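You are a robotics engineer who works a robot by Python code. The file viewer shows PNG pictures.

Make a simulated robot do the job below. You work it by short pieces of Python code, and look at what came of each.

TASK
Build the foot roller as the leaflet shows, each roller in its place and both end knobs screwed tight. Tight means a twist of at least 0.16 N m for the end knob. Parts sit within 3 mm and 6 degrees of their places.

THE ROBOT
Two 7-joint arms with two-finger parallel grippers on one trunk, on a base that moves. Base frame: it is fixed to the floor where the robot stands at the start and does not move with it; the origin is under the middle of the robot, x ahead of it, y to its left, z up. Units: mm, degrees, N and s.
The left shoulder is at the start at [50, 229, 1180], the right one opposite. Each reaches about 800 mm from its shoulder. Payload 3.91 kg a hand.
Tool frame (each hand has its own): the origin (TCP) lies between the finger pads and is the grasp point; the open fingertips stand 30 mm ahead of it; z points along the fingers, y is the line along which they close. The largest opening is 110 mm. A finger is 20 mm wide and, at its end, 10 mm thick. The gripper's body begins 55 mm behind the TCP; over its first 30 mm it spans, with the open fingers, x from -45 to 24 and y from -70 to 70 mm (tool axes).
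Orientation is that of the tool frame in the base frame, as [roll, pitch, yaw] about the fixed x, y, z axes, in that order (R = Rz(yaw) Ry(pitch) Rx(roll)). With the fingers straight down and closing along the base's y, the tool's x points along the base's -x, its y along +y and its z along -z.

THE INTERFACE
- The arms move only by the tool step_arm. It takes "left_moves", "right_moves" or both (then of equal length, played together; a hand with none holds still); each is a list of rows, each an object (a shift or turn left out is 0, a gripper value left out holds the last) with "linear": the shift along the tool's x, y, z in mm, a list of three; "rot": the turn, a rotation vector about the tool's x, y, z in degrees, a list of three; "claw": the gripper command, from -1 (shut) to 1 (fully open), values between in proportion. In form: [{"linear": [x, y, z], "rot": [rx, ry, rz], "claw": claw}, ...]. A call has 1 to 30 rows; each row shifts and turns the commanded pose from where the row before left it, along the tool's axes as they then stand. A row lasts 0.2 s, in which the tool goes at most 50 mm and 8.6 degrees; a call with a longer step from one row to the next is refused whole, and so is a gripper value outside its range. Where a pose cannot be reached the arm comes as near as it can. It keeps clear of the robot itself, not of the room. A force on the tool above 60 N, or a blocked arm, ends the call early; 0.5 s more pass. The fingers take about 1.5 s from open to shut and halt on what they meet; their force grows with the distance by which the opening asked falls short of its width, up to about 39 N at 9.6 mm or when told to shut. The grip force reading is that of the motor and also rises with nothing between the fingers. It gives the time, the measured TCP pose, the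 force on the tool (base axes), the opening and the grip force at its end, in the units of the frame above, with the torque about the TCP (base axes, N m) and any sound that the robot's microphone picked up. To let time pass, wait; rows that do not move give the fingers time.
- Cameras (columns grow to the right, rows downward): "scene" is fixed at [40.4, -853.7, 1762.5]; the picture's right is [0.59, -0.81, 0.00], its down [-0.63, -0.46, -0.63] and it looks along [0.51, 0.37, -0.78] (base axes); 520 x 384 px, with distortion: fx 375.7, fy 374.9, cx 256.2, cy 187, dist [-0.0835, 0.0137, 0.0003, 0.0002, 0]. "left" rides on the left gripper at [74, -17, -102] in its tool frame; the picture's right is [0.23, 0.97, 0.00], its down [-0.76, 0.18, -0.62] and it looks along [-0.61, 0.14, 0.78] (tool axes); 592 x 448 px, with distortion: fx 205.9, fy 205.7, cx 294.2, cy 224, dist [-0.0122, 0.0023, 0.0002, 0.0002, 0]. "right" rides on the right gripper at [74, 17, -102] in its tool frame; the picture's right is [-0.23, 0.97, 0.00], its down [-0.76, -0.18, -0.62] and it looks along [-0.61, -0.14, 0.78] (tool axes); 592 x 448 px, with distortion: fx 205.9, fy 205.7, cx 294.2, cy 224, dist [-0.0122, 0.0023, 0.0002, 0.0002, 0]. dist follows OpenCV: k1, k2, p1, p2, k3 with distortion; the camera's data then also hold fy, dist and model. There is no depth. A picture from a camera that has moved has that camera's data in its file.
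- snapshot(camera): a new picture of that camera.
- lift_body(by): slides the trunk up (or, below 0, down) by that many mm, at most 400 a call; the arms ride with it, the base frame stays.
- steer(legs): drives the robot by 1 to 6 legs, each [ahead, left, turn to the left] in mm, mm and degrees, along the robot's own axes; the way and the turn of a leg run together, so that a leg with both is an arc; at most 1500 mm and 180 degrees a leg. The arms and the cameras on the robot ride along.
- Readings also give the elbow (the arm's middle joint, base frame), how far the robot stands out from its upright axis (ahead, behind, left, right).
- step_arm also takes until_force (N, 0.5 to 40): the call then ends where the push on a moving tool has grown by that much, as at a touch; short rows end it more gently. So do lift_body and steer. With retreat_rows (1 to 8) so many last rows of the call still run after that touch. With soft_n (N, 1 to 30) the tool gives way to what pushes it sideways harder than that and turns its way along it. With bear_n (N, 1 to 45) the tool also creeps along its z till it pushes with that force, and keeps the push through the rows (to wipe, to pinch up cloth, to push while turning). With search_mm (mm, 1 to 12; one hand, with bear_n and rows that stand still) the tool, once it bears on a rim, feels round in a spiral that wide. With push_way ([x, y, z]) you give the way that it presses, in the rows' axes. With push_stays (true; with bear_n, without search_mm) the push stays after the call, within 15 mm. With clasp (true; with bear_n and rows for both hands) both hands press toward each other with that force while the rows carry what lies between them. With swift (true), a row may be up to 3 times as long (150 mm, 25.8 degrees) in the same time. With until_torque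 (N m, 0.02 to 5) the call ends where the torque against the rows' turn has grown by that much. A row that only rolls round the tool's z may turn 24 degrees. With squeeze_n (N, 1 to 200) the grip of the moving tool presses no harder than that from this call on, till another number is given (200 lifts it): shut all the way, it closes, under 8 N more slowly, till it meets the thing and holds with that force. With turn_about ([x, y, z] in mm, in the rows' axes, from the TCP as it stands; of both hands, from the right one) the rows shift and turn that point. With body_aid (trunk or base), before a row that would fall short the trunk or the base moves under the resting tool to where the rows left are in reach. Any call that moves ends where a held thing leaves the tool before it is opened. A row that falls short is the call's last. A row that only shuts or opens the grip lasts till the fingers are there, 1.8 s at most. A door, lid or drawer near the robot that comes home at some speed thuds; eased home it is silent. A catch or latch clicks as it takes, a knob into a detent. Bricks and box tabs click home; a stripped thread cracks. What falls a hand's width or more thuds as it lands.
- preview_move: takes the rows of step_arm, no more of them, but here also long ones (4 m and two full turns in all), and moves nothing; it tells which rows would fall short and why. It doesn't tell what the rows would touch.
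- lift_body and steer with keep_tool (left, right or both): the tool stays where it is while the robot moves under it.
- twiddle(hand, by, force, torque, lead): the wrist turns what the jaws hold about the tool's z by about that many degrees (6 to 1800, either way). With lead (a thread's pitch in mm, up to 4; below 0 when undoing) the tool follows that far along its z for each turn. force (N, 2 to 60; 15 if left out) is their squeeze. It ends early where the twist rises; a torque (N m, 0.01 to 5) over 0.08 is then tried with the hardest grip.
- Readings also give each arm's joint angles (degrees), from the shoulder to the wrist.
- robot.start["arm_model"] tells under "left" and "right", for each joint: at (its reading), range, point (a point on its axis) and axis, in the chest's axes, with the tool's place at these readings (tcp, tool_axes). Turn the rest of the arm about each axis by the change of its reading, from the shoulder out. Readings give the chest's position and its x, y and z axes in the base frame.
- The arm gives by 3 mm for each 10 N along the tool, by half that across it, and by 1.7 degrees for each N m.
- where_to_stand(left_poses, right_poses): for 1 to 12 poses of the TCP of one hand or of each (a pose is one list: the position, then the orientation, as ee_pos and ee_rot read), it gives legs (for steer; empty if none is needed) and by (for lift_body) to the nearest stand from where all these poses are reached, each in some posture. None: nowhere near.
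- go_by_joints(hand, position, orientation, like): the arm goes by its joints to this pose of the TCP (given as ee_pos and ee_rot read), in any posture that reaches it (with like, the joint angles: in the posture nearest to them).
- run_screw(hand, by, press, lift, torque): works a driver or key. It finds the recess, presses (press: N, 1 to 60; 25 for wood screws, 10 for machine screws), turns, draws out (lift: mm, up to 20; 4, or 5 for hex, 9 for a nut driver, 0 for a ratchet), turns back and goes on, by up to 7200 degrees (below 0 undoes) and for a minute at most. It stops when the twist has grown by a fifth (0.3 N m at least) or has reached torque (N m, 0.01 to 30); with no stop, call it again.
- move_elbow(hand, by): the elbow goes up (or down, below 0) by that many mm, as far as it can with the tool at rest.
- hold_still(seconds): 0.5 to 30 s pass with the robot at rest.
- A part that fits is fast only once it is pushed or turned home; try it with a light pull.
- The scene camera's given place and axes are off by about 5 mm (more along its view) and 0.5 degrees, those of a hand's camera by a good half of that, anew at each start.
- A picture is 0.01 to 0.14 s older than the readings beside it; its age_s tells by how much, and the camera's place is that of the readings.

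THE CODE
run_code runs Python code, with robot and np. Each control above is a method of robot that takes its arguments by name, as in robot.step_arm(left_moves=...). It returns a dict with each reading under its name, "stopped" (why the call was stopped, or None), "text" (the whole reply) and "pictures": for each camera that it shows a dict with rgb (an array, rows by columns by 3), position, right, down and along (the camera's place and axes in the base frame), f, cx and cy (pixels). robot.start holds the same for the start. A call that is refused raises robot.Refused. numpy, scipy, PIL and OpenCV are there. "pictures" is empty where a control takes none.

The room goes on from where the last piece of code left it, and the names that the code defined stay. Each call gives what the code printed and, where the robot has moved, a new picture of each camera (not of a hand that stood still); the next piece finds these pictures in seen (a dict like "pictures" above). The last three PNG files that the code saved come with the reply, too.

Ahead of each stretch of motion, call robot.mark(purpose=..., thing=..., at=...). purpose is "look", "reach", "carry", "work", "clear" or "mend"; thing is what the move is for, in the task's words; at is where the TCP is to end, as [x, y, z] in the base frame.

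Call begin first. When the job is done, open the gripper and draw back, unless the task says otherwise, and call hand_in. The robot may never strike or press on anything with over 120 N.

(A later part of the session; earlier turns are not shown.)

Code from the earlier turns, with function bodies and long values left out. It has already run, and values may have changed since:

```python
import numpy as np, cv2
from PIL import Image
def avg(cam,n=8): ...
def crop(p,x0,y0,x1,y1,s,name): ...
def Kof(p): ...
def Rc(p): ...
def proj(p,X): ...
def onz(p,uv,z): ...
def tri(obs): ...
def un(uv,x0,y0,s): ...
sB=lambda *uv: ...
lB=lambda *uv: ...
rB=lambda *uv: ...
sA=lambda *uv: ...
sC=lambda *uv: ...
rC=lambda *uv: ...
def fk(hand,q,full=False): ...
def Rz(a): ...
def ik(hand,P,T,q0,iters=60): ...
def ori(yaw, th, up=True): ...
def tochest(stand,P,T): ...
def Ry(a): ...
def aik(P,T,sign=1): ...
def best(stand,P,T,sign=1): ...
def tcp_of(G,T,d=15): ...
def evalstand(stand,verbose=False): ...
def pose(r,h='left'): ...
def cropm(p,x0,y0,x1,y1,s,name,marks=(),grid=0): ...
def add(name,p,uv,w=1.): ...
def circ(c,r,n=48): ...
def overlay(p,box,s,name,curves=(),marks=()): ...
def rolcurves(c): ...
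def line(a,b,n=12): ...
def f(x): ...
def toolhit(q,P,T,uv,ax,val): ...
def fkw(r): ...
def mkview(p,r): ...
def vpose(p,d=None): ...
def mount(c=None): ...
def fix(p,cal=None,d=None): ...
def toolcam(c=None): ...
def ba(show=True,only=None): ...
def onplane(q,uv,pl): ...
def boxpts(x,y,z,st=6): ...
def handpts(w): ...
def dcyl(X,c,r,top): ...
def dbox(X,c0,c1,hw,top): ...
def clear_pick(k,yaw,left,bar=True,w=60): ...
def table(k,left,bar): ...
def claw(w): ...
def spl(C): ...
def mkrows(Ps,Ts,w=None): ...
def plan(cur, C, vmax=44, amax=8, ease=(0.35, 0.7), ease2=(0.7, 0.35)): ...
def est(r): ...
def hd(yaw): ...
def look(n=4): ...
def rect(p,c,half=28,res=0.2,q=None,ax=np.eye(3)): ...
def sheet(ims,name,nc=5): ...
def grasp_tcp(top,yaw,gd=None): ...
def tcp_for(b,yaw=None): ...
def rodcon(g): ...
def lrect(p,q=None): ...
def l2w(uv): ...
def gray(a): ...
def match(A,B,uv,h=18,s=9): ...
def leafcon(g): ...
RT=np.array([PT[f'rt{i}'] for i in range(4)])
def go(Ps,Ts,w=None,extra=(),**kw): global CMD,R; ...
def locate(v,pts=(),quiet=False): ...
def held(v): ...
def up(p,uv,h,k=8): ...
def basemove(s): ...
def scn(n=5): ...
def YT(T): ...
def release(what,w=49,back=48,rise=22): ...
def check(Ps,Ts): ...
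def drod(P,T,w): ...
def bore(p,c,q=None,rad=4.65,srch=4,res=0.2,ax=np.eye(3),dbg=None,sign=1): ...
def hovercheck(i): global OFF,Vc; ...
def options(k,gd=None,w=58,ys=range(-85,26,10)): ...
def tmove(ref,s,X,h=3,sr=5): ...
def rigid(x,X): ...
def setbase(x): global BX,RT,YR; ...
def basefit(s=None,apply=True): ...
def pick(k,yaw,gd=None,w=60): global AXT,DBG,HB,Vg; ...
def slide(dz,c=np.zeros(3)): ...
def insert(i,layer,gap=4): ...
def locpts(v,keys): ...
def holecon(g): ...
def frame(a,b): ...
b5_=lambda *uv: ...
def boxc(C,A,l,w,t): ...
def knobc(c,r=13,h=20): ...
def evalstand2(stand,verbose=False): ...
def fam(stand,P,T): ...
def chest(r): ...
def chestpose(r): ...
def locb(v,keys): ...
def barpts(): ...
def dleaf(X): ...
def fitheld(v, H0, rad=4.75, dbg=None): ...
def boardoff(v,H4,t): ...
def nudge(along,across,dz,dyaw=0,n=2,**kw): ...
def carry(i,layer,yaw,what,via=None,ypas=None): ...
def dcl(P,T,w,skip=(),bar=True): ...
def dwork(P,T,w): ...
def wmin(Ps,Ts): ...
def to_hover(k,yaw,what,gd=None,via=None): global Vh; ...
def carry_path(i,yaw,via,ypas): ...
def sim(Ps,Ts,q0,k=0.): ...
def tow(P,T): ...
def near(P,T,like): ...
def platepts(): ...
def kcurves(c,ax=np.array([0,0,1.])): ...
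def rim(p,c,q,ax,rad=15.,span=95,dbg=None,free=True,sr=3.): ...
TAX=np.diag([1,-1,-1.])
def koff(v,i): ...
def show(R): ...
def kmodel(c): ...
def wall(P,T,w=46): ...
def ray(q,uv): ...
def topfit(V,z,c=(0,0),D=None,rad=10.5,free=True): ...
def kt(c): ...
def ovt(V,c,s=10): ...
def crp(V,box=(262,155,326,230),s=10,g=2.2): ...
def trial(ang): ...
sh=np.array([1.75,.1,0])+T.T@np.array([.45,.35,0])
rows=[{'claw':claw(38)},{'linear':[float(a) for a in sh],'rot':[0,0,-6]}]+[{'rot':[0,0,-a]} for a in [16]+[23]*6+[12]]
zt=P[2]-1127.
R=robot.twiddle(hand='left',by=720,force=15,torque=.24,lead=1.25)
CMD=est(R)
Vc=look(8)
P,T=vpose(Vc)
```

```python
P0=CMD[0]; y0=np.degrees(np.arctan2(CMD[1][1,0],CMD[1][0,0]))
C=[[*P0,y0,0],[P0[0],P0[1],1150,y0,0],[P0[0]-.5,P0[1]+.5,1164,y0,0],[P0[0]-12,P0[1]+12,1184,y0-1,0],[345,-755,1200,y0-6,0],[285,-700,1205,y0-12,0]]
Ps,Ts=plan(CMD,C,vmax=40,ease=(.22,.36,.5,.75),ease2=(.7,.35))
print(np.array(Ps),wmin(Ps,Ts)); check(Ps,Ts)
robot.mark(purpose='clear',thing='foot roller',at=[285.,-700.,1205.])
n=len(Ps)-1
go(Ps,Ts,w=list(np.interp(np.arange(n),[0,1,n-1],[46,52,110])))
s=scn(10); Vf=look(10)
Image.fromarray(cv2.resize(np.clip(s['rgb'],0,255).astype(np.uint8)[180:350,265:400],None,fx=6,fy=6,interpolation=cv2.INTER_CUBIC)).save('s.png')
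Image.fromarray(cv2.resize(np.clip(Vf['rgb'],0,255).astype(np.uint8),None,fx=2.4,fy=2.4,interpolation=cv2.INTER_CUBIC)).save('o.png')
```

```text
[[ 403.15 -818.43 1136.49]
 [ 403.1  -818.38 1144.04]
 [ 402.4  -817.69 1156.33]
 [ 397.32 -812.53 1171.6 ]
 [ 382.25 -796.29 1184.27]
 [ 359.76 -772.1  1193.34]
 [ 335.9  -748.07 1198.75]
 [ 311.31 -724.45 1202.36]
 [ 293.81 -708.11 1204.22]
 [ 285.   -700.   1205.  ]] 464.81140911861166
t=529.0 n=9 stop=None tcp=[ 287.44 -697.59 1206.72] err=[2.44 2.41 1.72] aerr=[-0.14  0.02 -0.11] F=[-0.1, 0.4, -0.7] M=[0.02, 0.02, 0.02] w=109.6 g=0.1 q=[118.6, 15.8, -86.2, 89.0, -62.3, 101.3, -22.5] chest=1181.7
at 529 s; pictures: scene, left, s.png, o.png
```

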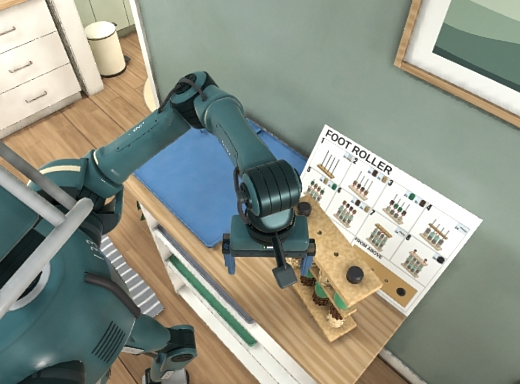

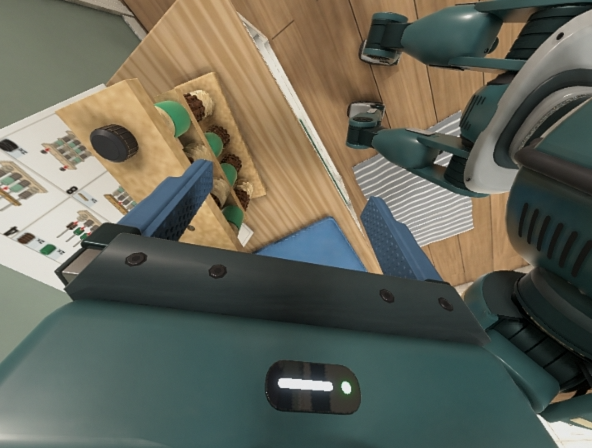

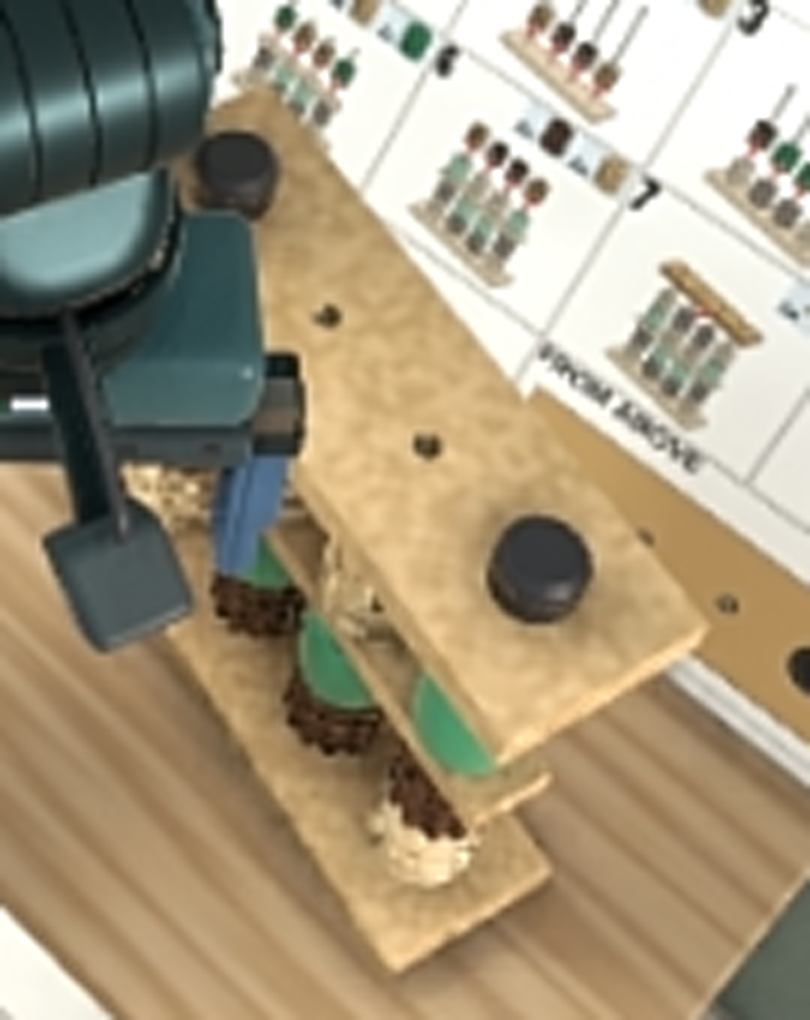

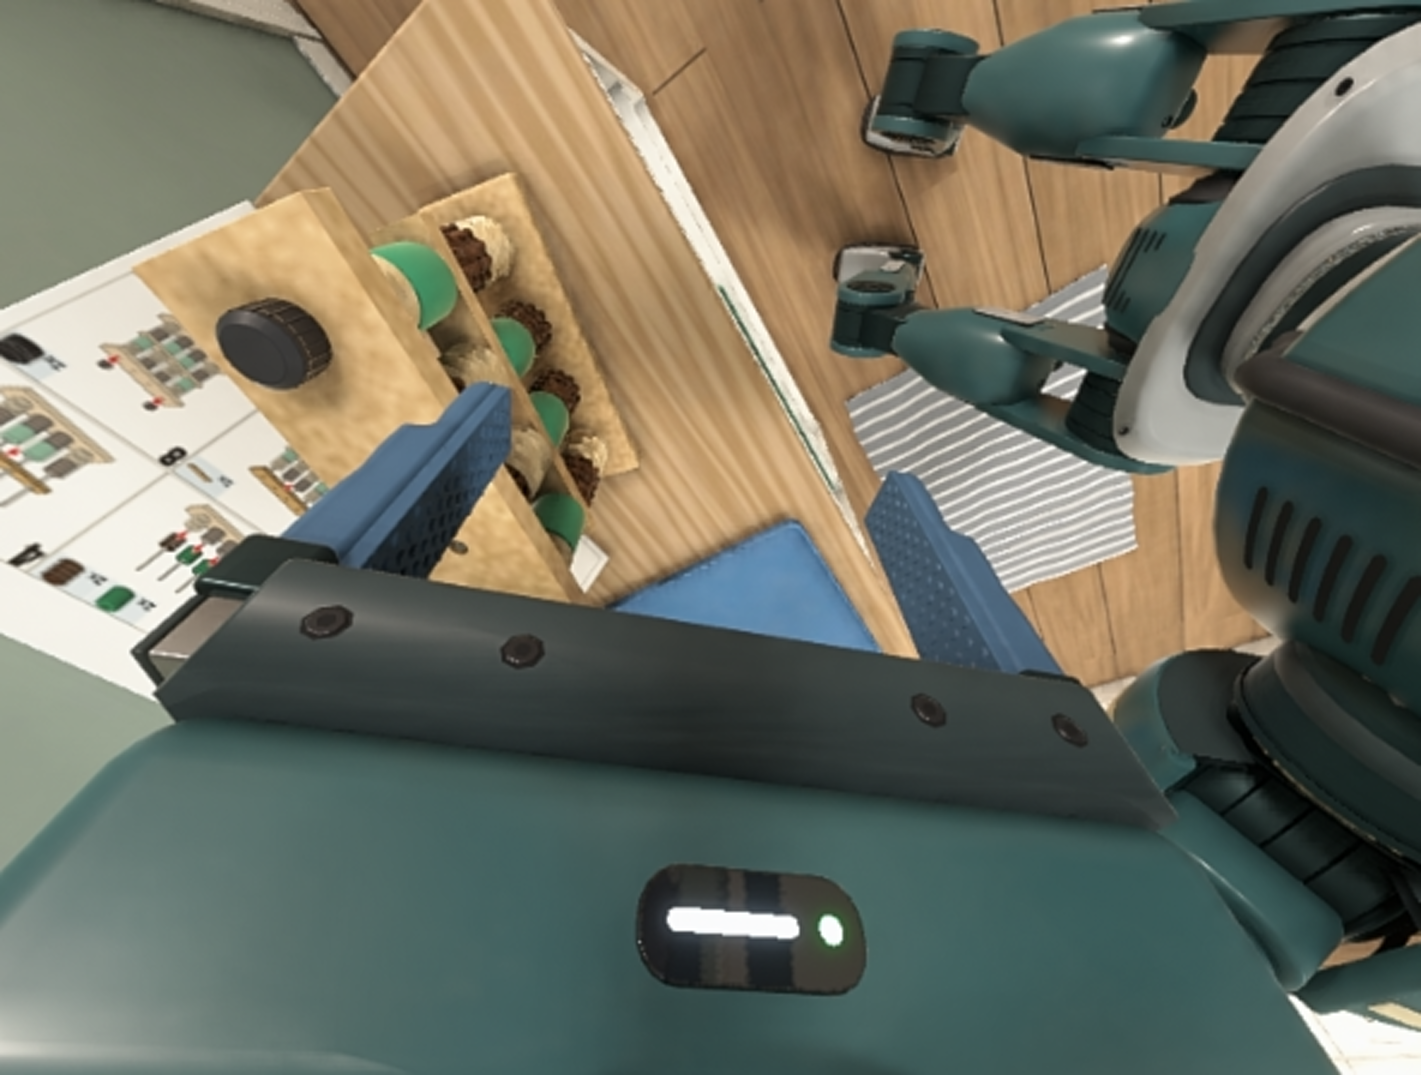

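Request:
hand_in()

```text
Handed in.
```

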